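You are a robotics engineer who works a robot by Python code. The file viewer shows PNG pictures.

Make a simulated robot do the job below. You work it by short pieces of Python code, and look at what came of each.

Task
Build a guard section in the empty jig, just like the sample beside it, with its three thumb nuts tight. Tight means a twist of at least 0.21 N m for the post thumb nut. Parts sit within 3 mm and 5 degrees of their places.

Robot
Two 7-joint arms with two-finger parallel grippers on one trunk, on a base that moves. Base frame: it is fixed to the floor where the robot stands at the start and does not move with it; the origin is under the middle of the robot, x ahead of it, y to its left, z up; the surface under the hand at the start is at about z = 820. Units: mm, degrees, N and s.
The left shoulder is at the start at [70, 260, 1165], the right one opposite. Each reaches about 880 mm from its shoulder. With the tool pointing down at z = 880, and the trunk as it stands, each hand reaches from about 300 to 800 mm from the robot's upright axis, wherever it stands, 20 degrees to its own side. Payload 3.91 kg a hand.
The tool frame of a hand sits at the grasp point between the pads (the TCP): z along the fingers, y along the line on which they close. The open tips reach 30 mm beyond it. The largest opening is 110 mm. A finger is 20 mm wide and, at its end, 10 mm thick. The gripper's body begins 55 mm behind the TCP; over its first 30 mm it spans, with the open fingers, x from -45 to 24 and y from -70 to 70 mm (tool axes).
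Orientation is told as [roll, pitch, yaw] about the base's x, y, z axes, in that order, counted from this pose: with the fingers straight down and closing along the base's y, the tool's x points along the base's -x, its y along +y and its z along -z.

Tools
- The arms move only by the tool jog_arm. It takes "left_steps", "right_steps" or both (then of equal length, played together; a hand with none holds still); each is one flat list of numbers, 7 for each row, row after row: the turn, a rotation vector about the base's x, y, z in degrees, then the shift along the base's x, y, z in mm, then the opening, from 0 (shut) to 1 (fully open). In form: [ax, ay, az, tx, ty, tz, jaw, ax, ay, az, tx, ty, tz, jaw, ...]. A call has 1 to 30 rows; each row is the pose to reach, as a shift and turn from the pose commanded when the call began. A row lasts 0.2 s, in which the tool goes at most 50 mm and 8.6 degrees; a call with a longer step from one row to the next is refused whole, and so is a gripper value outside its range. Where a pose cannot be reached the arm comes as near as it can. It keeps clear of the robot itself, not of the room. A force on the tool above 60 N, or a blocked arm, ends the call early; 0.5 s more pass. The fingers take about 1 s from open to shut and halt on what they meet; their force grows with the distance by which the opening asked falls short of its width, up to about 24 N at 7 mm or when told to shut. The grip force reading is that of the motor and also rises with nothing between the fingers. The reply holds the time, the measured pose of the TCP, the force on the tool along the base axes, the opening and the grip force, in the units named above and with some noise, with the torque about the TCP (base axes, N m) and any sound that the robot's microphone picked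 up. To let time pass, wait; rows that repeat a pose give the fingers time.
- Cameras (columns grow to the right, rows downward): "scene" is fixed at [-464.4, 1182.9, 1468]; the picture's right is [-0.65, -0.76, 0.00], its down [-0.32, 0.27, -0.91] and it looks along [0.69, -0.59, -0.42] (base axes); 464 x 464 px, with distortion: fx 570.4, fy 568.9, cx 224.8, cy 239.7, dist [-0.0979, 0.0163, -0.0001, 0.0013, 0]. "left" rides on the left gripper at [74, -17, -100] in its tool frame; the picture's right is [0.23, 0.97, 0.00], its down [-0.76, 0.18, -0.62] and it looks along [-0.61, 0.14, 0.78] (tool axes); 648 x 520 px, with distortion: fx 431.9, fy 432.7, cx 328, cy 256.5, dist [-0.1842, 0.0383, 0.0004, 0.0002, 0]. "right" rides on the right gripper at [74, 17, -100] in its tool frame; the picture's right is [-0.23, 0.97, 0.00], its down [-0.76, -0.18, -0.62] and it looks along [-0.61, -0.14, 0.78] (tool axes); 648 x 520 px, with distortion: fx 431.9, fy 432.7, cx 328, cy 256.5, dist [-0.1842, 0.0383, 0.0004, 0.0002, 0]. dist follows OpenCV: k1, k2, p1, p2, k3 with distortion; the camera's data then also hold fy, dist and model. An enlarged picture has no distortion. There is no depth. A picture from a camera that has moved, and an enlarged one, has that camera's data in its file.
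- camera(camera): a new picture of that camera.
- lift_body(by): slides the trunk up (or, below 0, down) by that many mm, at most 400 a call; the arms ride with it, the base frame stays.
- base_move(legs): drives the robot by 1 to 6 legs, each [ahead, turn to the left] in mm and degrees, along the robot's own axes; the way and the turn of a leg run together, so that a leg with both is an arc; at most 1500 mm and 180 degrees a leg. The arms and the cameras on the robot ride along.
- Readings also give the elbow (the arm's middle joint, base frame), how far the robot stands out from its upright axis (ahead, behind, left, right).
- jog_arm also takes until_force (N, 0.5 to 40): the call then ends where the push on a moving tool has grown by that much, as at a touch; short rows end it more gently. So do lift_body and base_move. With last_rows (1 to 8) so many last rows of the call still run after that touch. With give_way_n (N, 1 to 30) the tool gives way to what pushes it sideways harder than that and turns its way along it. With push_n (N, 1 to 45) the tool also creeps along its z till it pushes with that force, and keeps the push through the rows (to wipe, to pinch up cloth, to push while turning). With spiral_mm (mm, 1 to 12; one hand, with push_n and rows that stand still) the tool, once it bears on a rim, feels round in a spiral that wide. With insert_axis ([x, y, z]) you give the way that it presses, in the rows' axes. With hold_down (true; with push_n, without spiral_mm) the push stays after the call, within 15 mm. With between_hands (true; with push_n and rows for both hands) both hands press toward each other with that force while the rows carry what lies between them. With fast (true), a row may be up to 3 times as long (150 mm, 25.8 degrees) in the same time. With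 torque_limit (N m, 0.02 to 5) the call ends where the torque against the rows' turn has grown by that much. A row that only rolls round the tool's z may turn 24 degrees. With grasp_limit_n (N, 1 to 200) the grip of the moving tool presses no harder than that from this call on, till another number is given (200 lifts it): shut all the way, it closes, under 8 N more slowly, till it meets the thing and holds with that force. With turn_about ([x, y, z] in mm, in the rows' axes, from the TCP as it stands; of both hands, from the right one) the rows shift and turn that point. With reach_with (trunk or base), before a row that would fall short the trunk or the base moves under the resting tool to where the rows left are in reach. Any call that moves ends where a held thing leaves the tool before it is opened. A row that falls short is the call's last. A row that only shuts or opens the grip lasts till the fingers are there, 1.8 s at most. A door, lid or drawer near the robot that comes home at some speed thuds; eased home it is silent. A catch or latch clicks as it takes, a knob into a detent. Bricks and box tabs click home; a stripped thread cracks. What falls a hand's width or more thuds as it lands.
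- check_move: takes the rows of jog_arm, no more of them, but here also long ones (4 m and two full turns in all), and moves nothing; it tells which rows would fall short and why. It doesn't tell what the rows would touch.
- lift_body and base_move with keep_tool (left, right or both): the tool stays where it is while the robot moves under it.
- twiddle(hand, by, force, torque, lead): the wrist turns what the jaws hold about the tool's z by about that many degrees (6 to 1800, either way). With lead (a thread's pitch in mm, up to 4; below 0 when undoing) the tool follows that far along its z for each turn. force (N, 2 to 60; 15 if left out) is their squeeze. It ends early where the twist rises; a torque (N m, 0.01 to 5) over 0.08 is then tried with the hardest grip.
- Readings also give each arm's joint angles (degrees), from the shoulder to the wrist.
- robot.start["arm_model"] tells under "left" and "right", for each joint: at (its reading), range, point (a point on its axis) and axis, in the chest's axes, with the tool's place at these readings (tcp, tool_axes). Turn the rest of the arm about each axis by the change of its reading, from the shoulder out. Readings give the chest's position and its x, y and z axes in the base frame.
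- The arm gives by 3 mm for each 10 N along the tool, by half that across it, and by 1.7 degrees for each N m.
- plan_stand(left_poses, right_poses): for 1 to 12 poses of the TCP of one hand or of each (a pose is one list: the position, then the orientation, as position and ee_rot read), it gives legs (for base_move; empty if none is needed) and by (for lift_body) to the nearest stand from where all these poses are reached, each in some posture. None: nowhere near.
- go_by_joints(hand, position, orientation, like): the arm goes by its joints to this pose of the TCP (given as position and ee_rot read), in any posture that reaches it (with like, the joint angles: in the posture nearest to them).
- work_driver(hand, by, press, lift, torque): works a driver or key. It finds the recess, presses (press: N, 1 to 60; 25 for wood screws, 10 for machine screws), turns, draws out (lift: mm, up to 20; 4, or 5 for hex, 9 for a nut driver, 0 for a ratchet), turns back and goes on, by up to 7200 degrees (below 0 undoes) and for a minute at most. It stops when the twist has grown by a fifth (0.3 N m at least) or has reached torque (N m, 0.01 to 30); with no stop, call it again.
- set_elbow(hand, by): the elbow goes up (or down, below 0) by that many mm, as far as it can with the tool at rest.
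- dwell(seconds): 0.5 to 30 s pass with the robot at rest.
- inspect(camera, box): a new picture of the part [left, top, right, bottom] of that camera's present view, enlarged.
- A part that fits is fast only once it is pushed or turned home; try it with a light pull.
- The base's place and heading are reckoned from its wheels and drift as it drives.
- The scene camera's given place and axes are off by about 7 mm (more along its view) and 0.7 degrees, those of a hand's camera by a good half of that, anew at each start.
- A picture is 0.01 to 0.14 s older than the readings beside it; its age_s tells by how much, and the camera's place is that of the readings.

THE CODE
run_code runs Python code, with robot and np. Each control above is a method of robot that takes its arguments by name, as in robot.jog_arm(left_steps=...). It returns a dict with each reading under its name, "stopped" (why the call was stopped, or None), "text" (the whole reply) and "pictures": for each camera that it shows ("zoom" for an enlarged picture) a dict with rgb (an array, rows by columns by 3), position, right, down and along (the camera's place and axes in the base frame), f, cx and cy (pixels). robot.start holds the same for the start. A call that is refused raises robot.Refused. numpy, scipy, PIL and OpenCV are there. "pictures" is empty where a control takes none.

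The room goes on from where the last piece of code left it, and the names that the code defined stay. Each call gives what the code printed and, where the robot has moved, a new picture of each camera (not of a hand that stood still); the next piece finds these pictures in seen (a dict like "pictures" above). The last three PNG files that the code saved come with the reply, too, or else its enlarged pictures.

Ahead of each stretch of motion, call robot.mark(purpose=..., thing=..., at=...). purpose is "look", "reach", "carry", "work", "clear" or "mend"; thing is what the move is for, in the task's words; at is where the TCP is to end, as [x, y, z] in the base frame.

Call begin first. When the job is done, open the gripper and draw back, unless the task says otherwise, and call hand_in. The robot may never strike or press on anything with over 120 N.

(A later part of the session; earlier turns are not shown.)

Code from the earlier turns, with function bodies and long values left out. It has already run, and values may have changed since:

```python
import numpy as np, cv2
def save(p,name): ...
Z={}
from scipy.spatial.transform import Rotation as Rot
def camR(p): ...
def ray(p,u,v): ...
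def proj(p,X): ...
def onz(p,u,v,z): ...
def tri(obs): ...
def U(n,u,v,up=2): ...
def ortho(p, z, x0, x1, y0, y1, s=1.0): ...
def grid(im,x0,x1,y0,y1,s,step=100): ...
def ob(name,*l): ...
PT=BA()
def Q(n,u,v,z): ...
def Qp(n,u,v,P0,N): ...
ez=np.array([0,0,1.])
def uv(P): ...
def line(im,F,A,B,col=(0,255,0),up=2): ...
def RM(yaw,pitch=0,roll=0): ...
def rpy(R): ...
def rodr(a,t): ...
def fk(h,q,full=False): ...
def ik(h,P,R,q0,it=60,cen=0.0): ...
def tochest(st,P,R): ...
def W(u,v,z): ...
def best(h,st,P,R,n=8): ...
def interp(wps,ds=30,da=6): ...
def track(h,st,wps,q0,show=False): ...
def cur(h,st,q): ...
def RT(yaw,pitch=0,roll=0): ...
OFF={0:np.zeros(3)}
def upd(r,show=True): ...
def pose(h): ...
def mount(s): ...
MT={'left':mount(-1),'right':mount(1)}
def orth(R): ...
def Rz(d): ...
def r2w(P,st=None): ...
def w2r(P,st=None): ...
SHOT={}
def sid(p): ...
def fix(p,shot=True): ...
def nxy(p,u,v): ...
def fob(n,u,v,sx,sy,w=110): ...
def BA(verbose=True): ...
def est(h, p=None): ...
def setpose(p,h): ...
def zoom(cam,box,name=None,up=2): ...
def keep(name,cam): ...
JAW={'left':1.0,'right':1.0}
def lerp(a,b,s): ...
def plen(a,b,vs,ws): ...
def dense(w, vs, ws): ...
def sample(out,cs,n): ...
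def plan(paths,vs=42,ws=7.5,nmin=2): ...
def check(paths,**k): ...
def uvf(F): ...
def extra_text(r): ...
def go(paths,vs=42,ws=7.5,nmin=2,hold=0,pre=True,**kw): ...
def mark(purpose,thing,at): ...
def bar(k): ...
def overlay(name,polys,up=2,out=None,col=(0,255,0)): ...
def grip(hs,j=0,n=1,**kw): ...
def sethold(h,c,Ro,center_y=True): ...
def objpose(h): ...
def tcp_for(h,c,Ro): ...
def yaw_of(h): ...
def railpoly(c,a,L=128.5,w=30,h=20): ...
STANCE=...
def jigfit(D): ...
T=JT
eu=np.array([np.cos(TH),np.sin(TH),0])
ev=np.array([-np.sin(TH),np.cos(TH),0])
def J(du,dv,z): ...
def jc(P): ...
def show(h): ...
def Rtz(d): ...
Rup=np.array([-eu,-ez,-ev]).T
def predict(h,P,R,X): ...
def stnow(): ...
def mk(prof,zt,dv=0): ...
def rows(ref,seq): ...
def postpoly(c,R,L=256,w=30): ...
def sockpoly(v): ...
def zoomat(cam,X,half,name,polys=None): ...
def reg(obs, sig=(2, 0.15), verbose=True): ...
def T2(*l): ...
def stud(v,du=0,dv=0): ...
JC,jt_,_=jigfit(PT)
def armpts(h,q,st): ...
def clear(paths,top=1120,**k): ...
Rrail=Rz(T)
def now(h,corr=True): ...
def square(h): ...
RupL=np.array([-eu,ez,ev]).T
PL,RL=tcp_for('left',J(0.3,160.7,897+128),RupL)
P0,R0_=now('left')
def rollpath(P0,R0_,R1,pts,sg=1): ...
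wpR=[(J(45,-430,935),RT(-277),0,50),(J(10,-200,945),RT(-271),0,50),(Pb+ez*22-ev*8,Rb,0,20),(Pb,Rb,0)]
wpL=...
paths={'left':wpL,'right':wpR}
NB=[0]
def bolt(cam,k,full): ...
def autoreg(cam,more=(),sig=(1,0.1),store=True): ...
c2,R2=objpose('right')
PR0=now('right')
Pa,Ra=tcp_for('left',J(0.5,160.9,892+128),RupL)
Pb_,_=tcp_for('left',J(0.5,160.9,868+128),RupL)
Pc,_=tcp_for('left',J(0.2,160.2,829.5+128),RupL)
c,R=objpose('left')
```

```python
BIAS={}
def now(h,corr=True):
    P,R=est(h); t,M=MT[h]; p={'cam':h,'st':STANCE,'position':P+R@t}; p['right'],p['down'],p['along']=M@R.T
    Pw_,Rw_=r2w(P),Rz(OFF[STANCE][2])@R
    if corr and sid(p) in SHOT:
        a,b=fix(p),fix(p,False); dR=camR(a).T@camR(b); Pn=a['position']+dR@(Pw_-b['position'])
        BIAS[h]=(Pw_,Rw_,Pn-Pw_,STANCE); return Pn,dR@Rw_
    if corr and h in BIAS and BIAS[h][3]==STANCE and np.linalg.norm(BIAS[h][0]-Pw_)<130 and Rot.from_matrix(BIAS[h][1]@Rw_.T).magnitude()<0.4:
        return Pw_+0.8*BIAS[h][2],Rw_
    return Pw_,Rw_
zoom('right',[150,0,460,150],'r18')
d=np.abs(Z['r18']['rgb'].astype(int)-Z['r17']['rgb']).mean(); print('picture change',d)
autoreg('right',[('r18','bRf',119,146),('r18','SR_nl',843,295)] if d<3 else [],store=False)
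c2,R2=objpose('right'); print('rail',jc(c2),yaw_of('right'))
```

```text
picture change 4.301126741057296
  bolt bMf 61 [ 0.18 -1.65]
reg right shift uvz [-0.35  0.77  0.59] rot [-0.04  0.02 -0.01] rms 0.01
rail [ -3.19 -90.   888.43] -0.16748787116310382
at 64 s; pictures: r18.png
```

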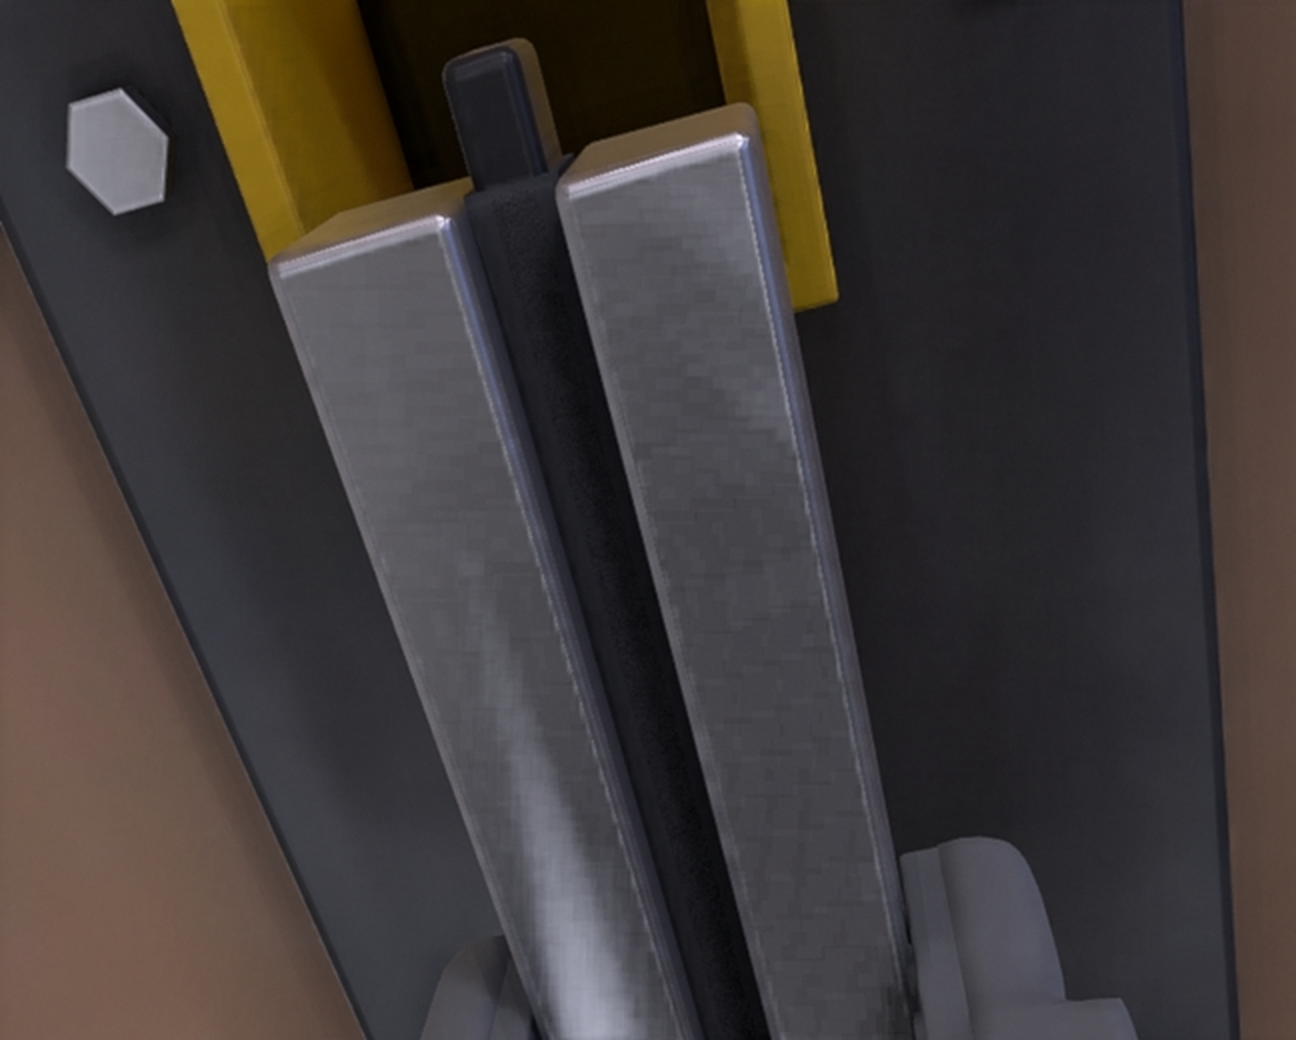

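```python
autoreg('right',[('r18','bRf',117,151),('r18','SR_nl',837,301)])
c2,R2=objpose('right'); print('rail',jc(c2),yaw_of('right'))
Pa,Ra=tcp_for('right',J(0.1,-87.5,884),Rrail); Pb1,_=tcp_for('right',J(0.1,-79.7,881),Rrail); Pb2,_=tcp_for('right',J(0.1,-79.7,875.5),Rrail)
mark('work','bottom right rail',Pb2)
r=go({'right':[(Pa,Ra,0,1.5),(Pb1,Ra,0,1.5),(Pb2,Ra,0)]},vs=3,until_force=5)
c,R=objpose('right'); print('rail',jc(c),yaw_of('right'))
zoom('right',[150,0,460,150],'r19'); zoomat('scene',J(0,-100,890),30,'s19',railpoly(J(0,-80,877),0,129)+sockpoly(-160))
```

```text
bolt bMf 61 [ 0.18 -1.64]
reg right shift uvz [ 0.02  1.61 -0.31] rot [-0.05  0.03  0.  ] rms 0.06
rail [ -2.84 -89.13 887.54] -0.165657961013693
9 rows: every row is in reach
STOPPED: stopped in row 7 (right hand): the force on the tool changed by as much as was asked; the commanded pose now lies on the row's line, as far along as the tool got
  >> right joints allow a turn about the tool's z of: [60.0, -290.0]
  >> stopped in row 7 (right hand): the force on the tool changed by as much as was asked; the commanded pose now lies on the row's line, as far along as the tool got
right jig [  1.82 -85.33 904.85] rpy_t [ 0.11  0.2  89.71] F [-0.63 -1.36 -0.4 ] Tq [-0.04  0.02 -0.02] w 29.3 g 24.1 q [  90.    4. -112.  116.  -70.   -9.  111.] elb [  74. -290. 1257.]
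rail [  1.1  -85.48 882.49] -0.2909814386231062
at 65 s; pictures: scene, right, r19.png, s19.png
```

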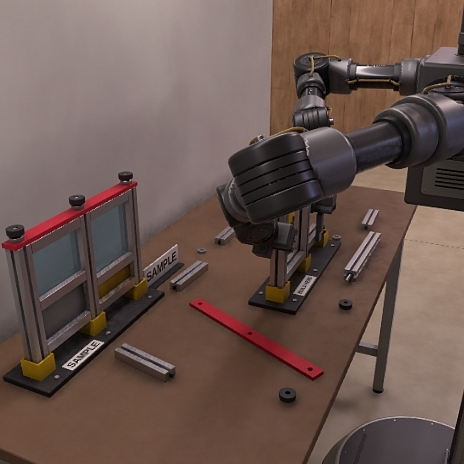

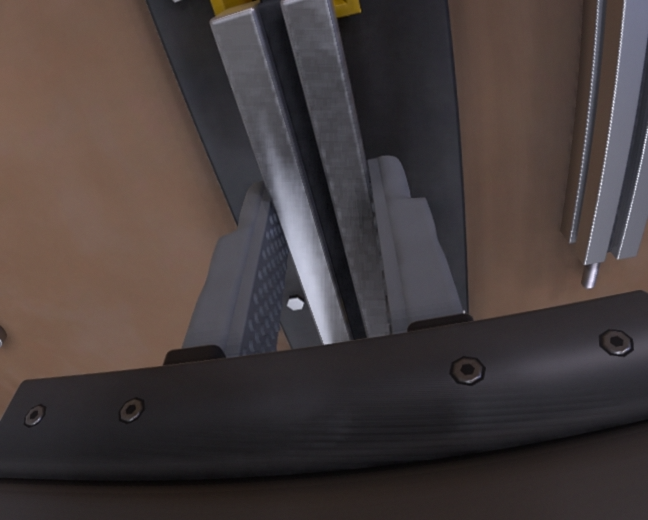

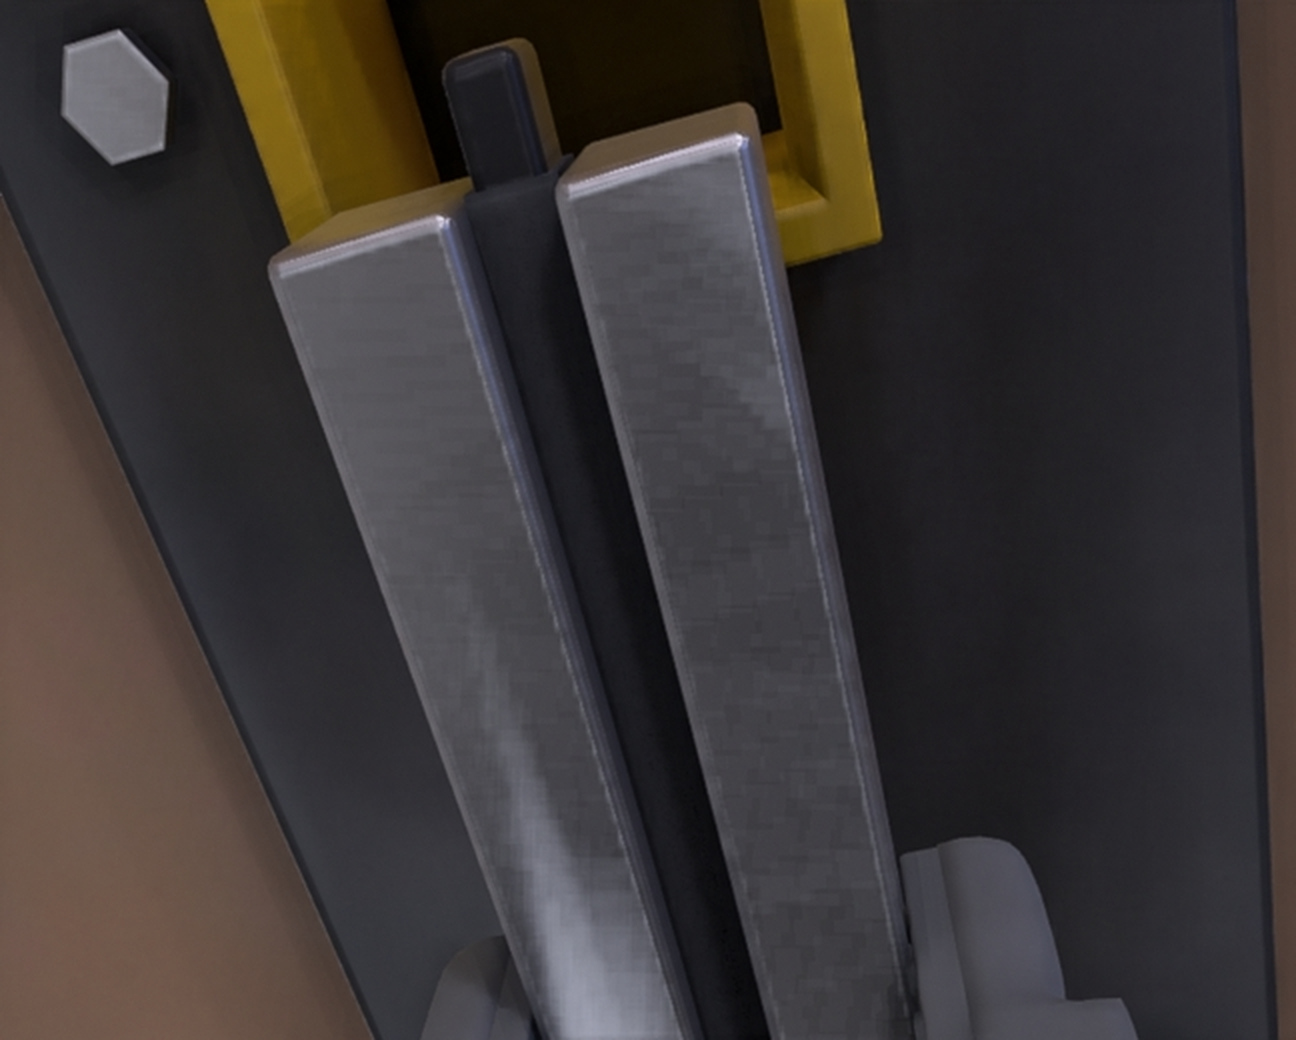

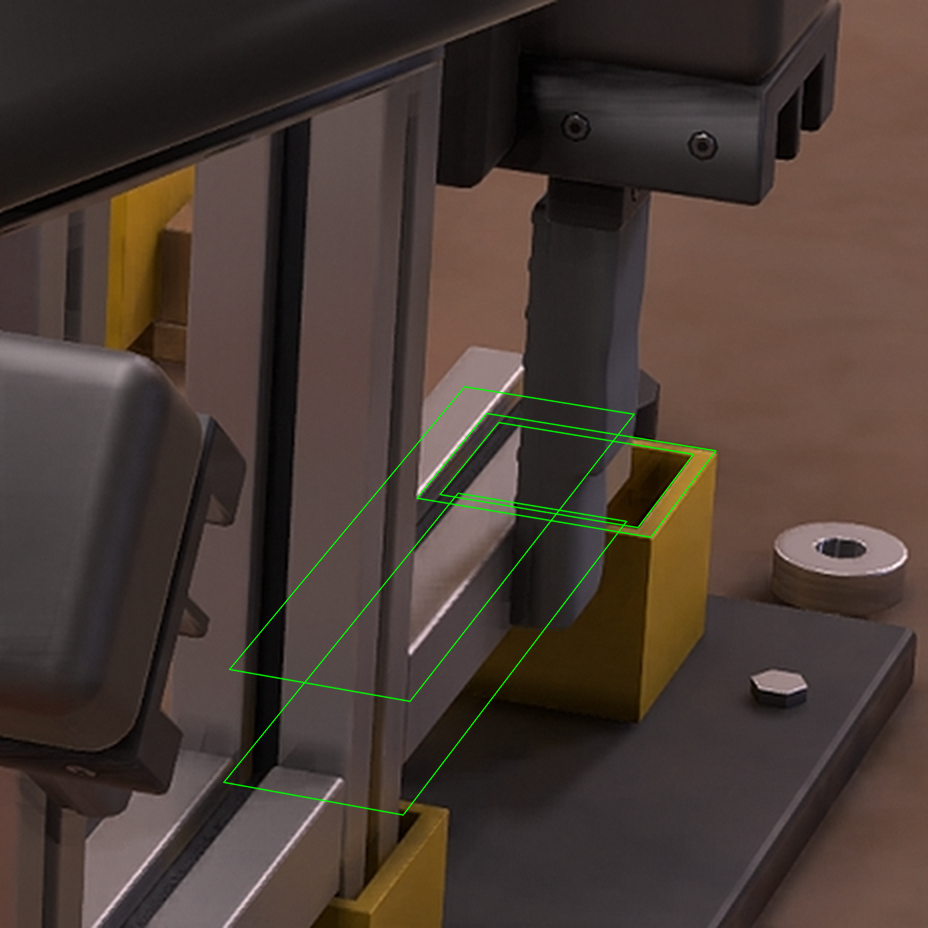

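```python
autoreg('right',[('r19','bRf',115,97),('r19','SR_nl',881,239)])
c,R=objpose('right'); print('rail',jc(c),yaw_of('right'), 'near tongue',jc(c+R[:,1]*70))
print([jc(Q('r19',*x,c[2]+10)) for x in [(270,268),(752,134)]])
zoomat('scene',J(0,10,905),14,'s19b',postpoly(J(0,0,960),Rup)+[[J(a,15,880),J(a,15,940)] for a in (-3.5,3.5)])
zoom('right',[300,250,420,346],'r19b'); overlay('r19b',[[c+R@[a,y,10] for y in (-60,64)] for a in (-15,-3.5,3.5,15)])
```

```text
bolt bMf 62 [ 0.52 -1.28]
reg right shift uvz [ 0.1   1.66 -0.74] rot [-0.03  0.07 -0.02] rms 0.12
rail [  1.08 -85.08 881.99] -0.23320195317450043 near tongue [  1.37 -15.08 881.97]
[array([  15.64, -149.47,  891.99]), array([ -13.84, -149.39,  891.99])]
at 65 s; pictures: s19b.png, r19b.png
```

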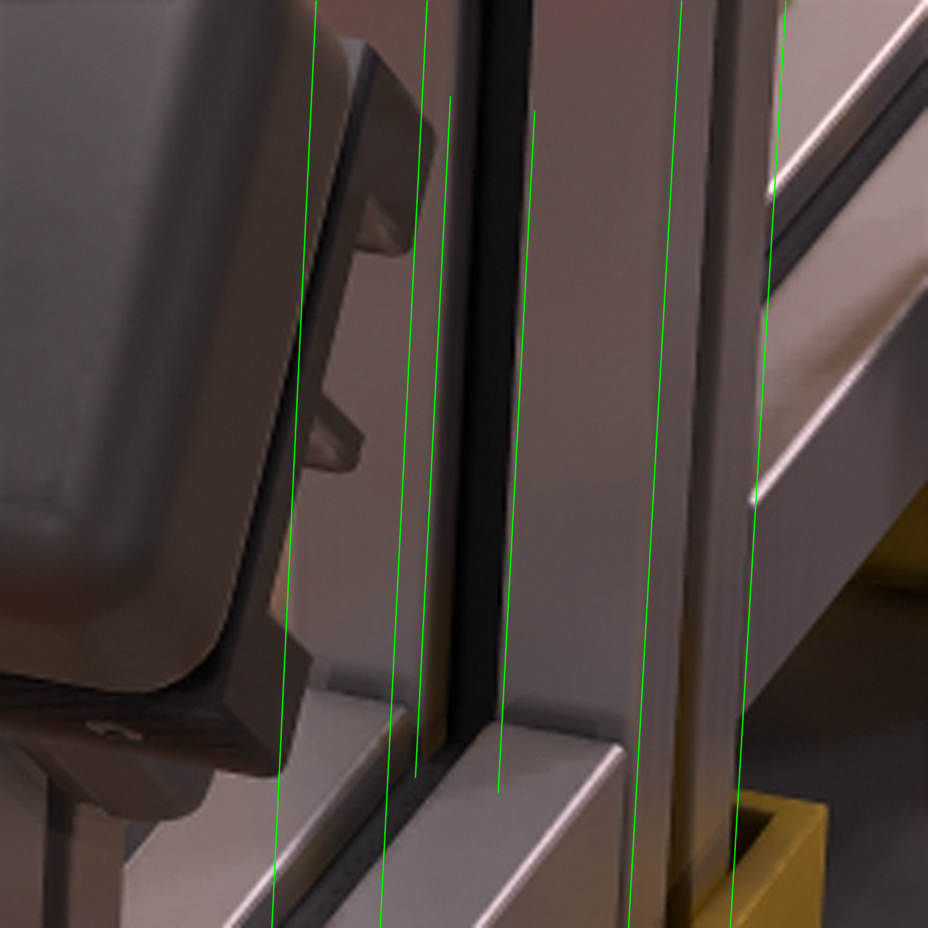

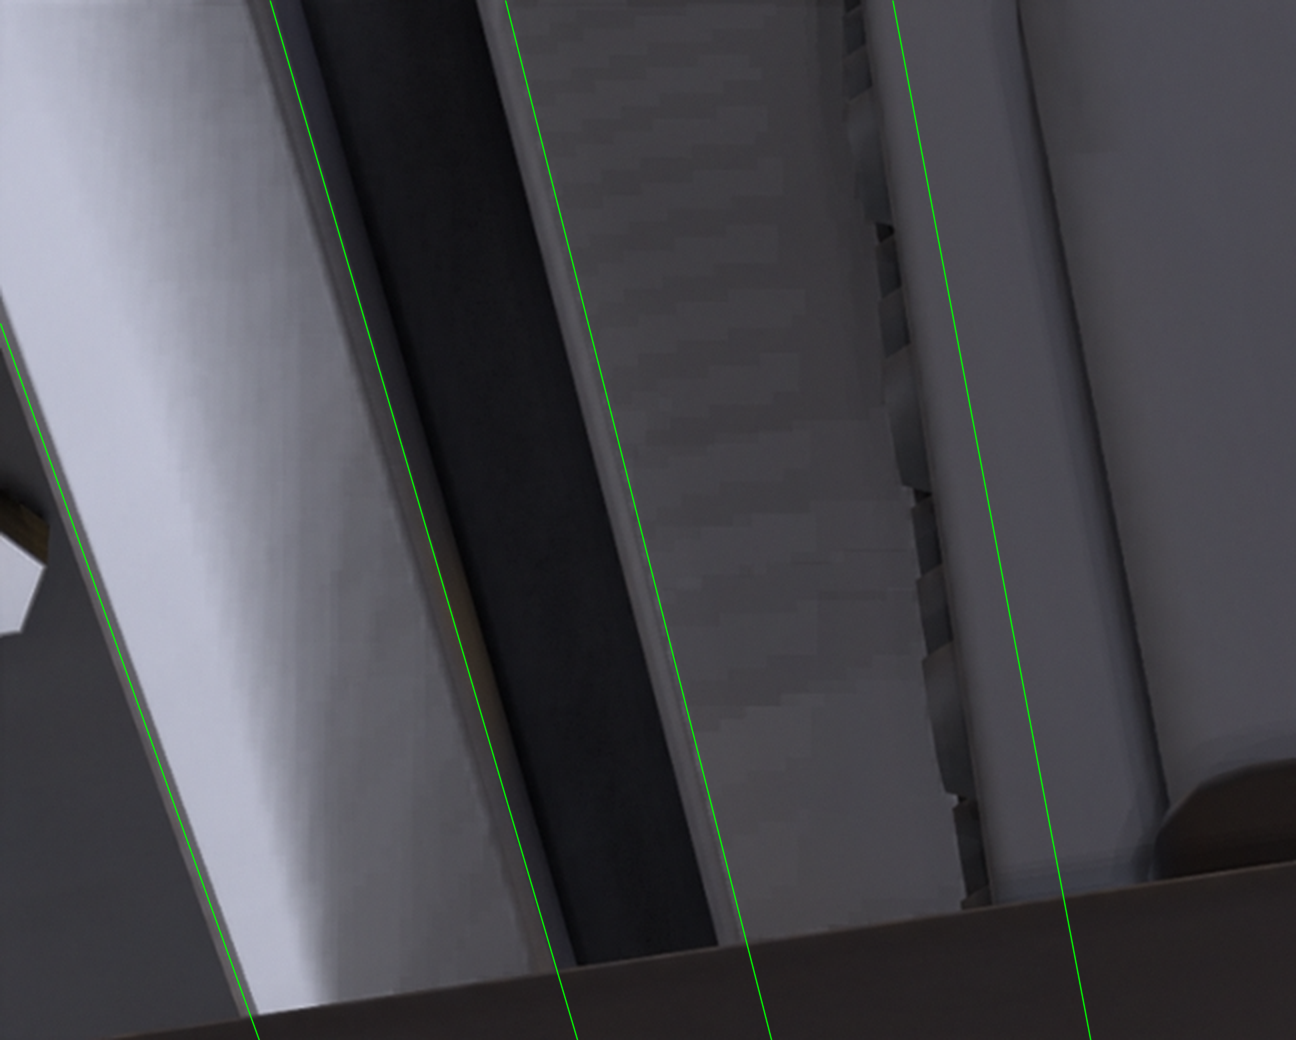

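```python
c,R=objpose('right'); sethold('right',J(1.5,-85.0,882),Rz(-0.3)@R,False)
Pa,Ra=tcp_for('right',J(0.2,-85.6,881.5),Rrail); Pb1,_=tcp_for('right',J(0.2,-79.7,880.5),Rrail); Pb2,_=tcp_for('right',J(0.2,-79.7,875.5),Rrail)
mark('mend','bottom right rail',Pb2)
r=go({'right':[(Pa,Ra,0,0),(Pb1,Ra,0,1),(Pb2,Ra,0)]},vs=1.6,until_force=5)
c,R=objpose('right'); print('rail',jc(c),yaw_of('right'))
zoom('right',[150,0,460,150],'r20'); zoomat('scene',J(0,-100,890),30,'s20',railpoly(J(0,-80,877),0,129)+sockpoly(-160))
```

```text
right object in tool [ 0.    0.26 22.36]
10 rows: every row is in reach
  >> right joints allow a turn about the tool's z of: [60.0, -290.0]
right jig [  1.07 -78.34 898.82] rpy_t [ 0.17  0.09 90.29] F [-0.58 -0.06  0.9 ] Tq [-0.01 -0.05 -0.02] w 29.3 g 24.2 q [  89.    3. -113.  115.  -70.  -10.  110.] elb [  72. -285. 1251.]
rail [  0.75 -78.38 876.46] 0.2926824141104589
at 68 s; pictures: scene, right, r20.png, s20.png
```

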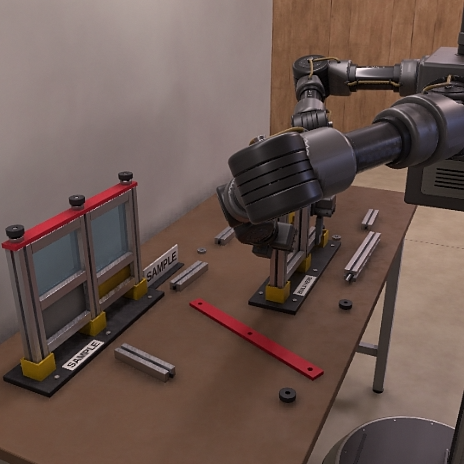

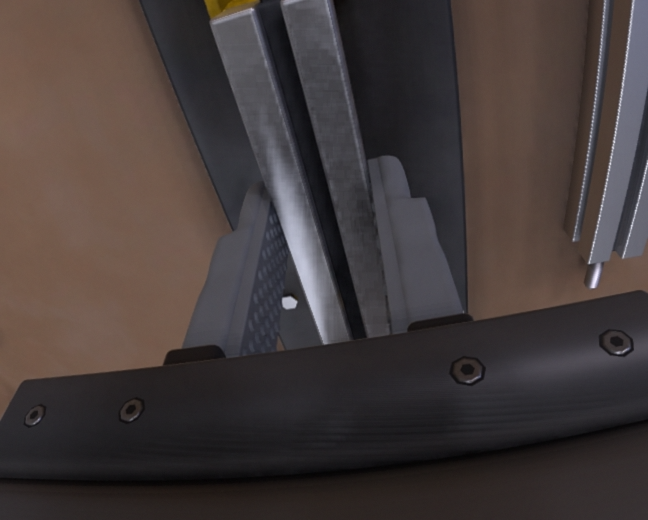

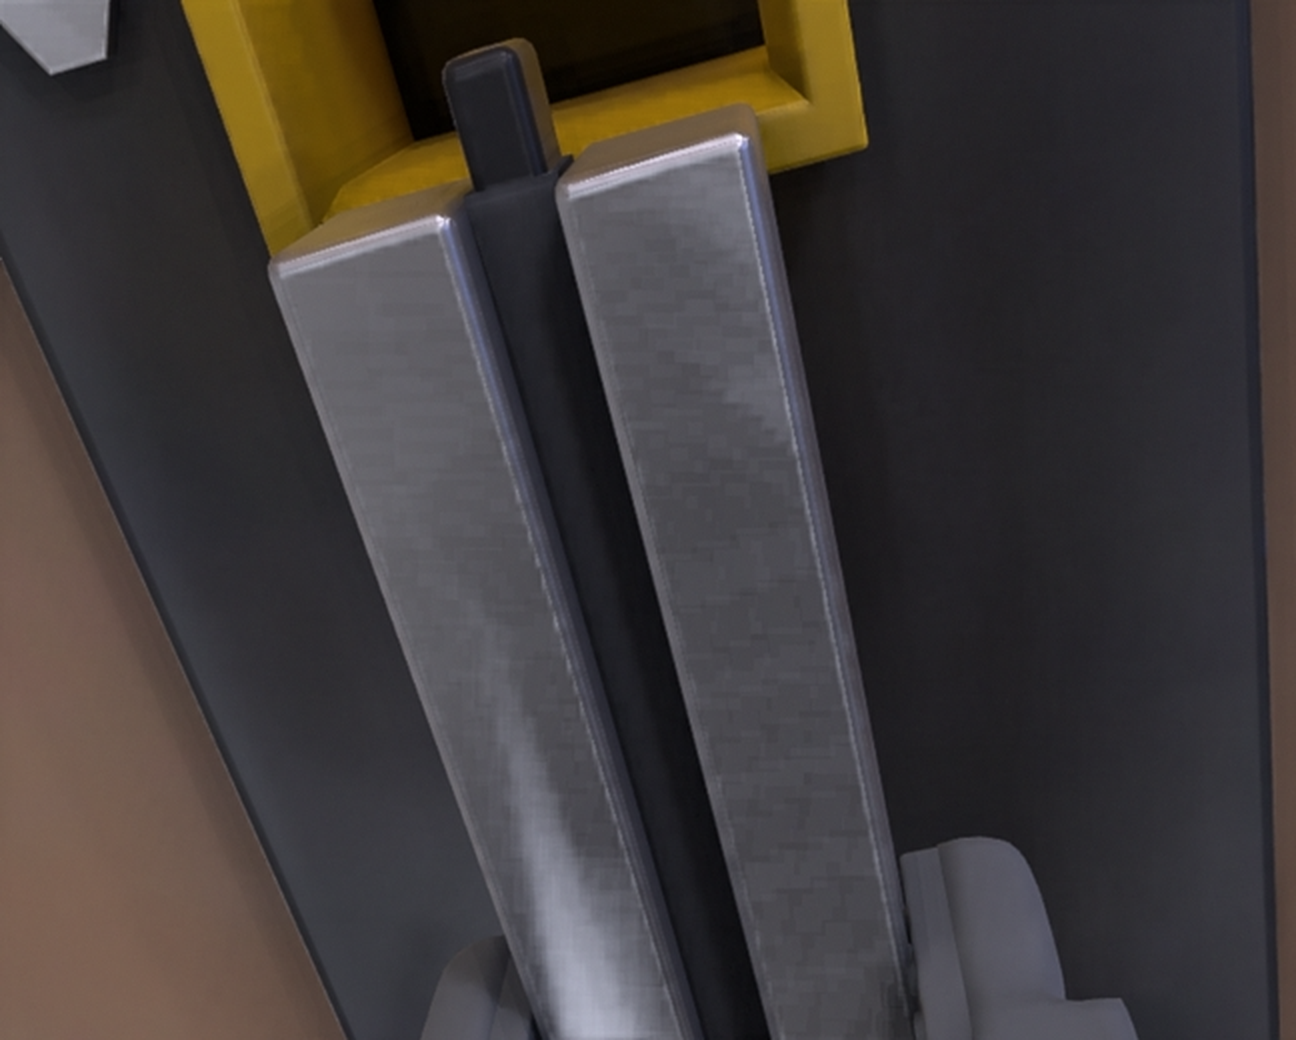

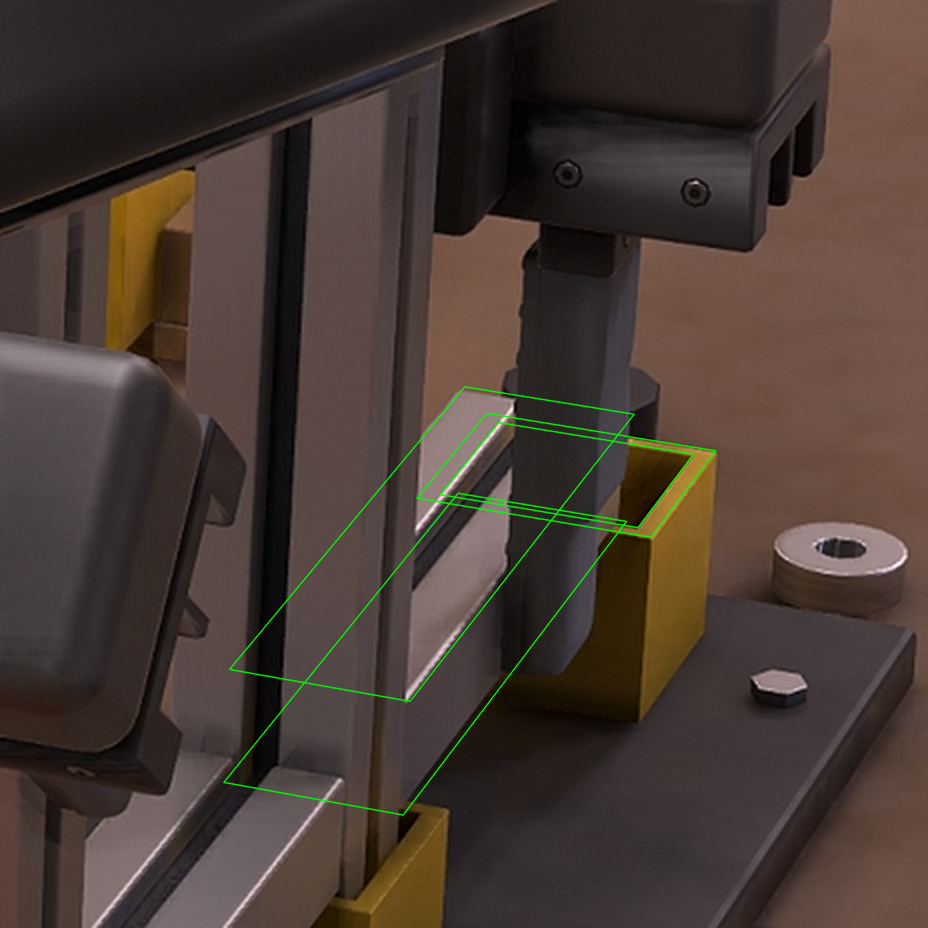

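```python
autoreg('right',[('r20','SR_nl',868,147),('r20',J(-17.6,-142.4,JC[2]),811,102)])
print([jc(Q('r20',*x,887.2)) for x in [(270,268),(752,134)]])
POSTS=[0,160]
cP1=J(-129.4,-132.8,849.2); aP1=-2.0
Pr,Rr_=now('right')
for a in (38,33,28,20):
    RP1=RT(-90+aP1,-a); gP1=cP1+Rz(aP1)@ev*9; gP1[2]=819.4+30*np.cos(np.radians(a))+10*np.sin(np.radians(a))+3
    wp=[(Pr+ez*45,Rr_,0.42,25),(J(-30,-150,975),RT(-240),0.45,50),(J(-80,-170,975),RT(-170),0.45,50),(gP1+ez*85-ev*15,RT(-110,-a*0.6),0.45,40),(gP1+ez*50,RP1,0.45,10),(gP1,RP1,0.45)]
    print(a,end=' '); check({'right':wp}); clear({'right':wp})
```

```text
reg right shift uvz [0.23 1.12 0.01] rot [-0.03 -0.    0.  ] rms 0.08
[array([  15.67, -142.98,  887.2 ]), array([ -13.74, -143.17,  887.2 ])]
38 29 rows: right hand would fall short: row 27, 28, 29 (row 27: joint 2, 5 at its end (1 is at the shoulder); short by 12.0 mm and 3.0 degrees; the last pose is in reach with the trunk moved by -150.0 mm; with reach_with the robot looks for a place from which the rows are in reach)
  right clearance (15, 'fore', 'row', 28, 'post', 0) ik err 14.1 q end [  80.  -23. -128.  111.  -84.    7.  -43.] J5 [-116.   19. 1074.]
33 29 rows: every row is in reach
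  right clearance (17, 'J6', 'row', 0, 'post', 0) ik err 3.0 q end [  80.  -23. -127.  113.  -84.    4.  -40.] J5 [-124.   15. 1081.]
28 29 rows: every row is in reach
  right clearance (17, 'J6', 'row', 0, 'post', 0) ik err 0.2 q end [  83.  -23. -128.  117.  -78.    0.  -38.] J5 [-125.    1. 1090.]
20 29 rows: right hand would fall short: row 16 (row 16: joint 3, 4 at its end (1 is at the shoulder); short by 5.0 mm and 7.0 degrees; another posture of the arm reaches the last pose; with reach_with the robot looks for a place from which the rows are in reach)
  right clearance (17, 'J6', 'row', 0, 'post', 0) ik err 0.9 q end [  85.  -19. -128.  123.  -74.   -7.  -36.] J5 [-120.  -25. 1102.]
at 68 s; pictures: scene, 509_zoom.png, 511_zoom.png, 513_zoom.png
```

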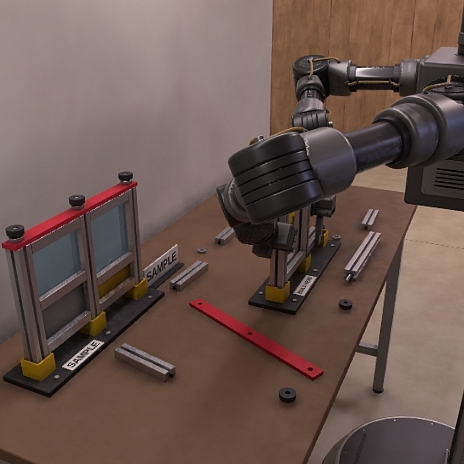

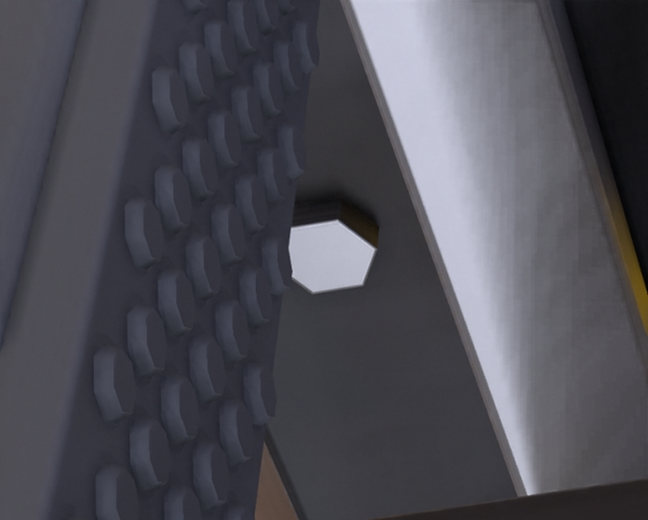

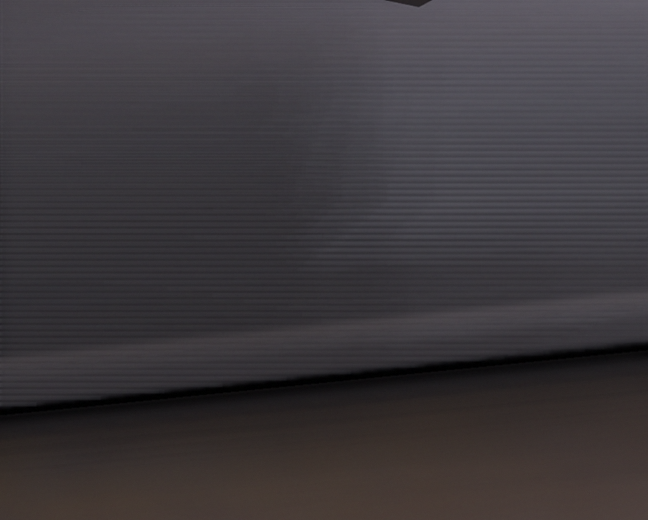

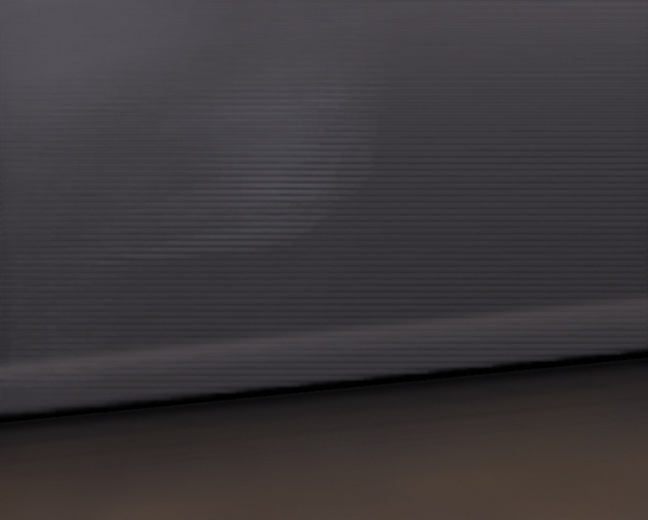

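```python
a=30
RP1=RT(-90+aP1,-a); gP1=cP1+Rz(aP1)@ev*(11-25); gP1[2]=853.4
cRg,aRg=bar('Rg'); RRg=RT(-90+aRg); gRg=cRg.copy(); gRg[2]=852.3
Pr,Rr_=now('right'); Pl,Rl_=now('left')
wpR=[(Pr+ez*45-ev*5,Rr_,0.42,25),(J(-25,-160,965),RT(-240),0.45,50),(J(-75,-175,955),RT(-170),0.45,50),(gP1+ez*85-ev*15+eu*10,RT(-110,-a*0.6),0.45,40),(gP1+ez*55,RP1,0.45,10)]
wpL=[(Pl+ev*70+ez*25,Rl_,0.45,30),(J(70,270,1000),RT(-235,22),0.45,50),(J(125,225,1000),RT(-160,0),0.45,50),(J(190,165,985),RT(-100),0.45,40),(gRg+ez*70,RRg,0.45)]
paths={'right':wpR,'left':wpL}
check(paths); clear(paths)
check({'right':wpR+[(gP1,RP1)]}); clear({'right':wpR+[(gP1,RP1)]})
start,S=plan(paths)
for (P,R,j),(Pl_,Rl2,_) in list(zip(S['left'],S['right']))[::3]:
    print('L',jc(P).round(),'cam',jc(P+R@[90,-17,-112]).round(),'  R',jc(Pl_).round(),'cam',jc(Pl_+Rl2@[90,17,-112]).round())
```

```text
30 rows: every row is in reach
  right clearance (19, 'J6', 'row', 0, 'post', 0) ik err 0.0 q end [  92.  -22. -124.  128.  -76.    6.  -32.] J5 [-130.  -20. 1143.]
  left clearance (75, 'ring', 'row', 14, 'post', 160) ik err 0.0 q end [  93.   15. -116.   72.  -67.   10.   55.] J5 [ 220.  137. 1189.]
29 rows: every row is in reach
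  right clearance (19, 'J6', 'row', 0, 'post', 0) ik err 0.0 q end [  83.  -22. -131.  120.  -77.    0.  -37.] J5 [-125.  -13. 1085.]
L [  2. 191. 975.] cam [  19.  224. 1115.]   R [  1. -80. 913.] cam [ -15. -170. 1025.]
L [ 20. 253. 996.] cam [  39.  271. 1139.]   R [ -12. -122.  955.] cam [  -5. -213. 1067.]
L [ 52. 264. 999.] cam [  81.  253. 1140.]   R [ -29. -160.  964.] cam [  10. -244. 1076.]
L [  77.  264. 1000.] cam [ 126.  245. 1135.]   R [ -43. -166.  961.] cam [  21. -230. 1073.]
L [  93.  251. 1000.] cam [ 160.  249. 1128.]   R [ -58. -170.  958.] cam [  25. -208. 1070.]
L [ 109.  238. 1000.] cam [ 187.  259. 1120.]   R [ -72. -174.  955.] cam [  19. -181. 1067.]
L [ 125.  225. 1000.] cam [ 203.  271. 1113.]   R [ -87. -171.  951.] cam [   8. -140. 1055.]
L [148. 204. 995.] cam [ 205.  276. 1107.]   R [-102. -167.  945.] cam [ -16.  -98. 1039.]
L [172. 182. 989.] cam [ 197.  270. 1101.]   R [-116. -163.  940.] cam [ -52.  -62. 1021.]
L [212. 154. 952.] cam [ 205.  245. 1064.]   R [-127. -151.  917.] cam [-95. -23. 977.]
at 68 s; pictures: scene
```

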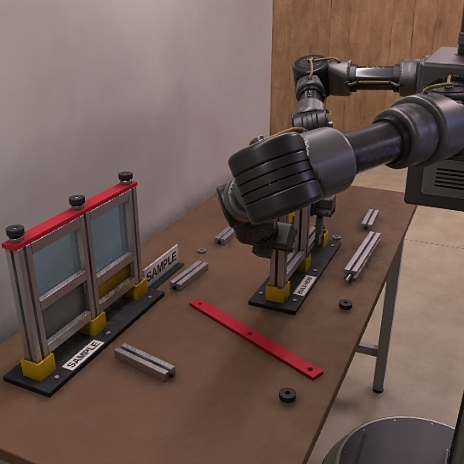

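```python
mark('clear','left post and bottom right rail',Pr+ez*45)
r=upd(robot.jog_arm(left_steps=[0,0,0,0,0,0,0.45],right_steps=[0,0,0,0,0,0,0.42])); JAW.update(left=0.45,right=0.42)
mark('reach','right post and middle left rail',gP1)
r=go(paths)
zoomat('right',cP1-ev*60,150,'r21',postpoly(cP1-[0,0,14.8],Rz(T+aP1)))
zoomat('left',cRg,150,'l21',railpoly(cRg-[0,0,9.8],aRg,129)[:1])
zoomat('scene',J(0,60,1085),45,'s21',postpoly(J(0,0,960),Rup)+postpoly(J(0,160,960),Rup)+stud(0)+stud(160))
```

```text
30 rows: every row is in reach
  >> left joints allow a turn about the tool's z of: [240.0, -120.0]
  >> right joints allow a turn about the tool's z of: [200.0, -140.0]
right jig [-129.8  -148.85  908.12] rpy_t [ -0.09 -29.6  -91.74] F [-0.13 -0.05 -0.5 ] Tq [-0.03 -0.01  0.01] w 49.8 g 0.2 q [  94.  -23. -125.  128.  -74.    6.  -32.] elb [  38. -127. 1270.]
left jig [231.27 143.36 921.85] rpy_t [  0.09  -0.09 -93.74] F [-0.4  -0.15  0.5 ] Tq [ 0.03 -0.03  0.02] w 49.9 g 0.0 q [  93.   15. -115.   72.  -67.   10.   54.] elb [  67.  295. 1271.]
at 75 s; pictures: scene, right, left, r21.png, l21.png, s21.png
```

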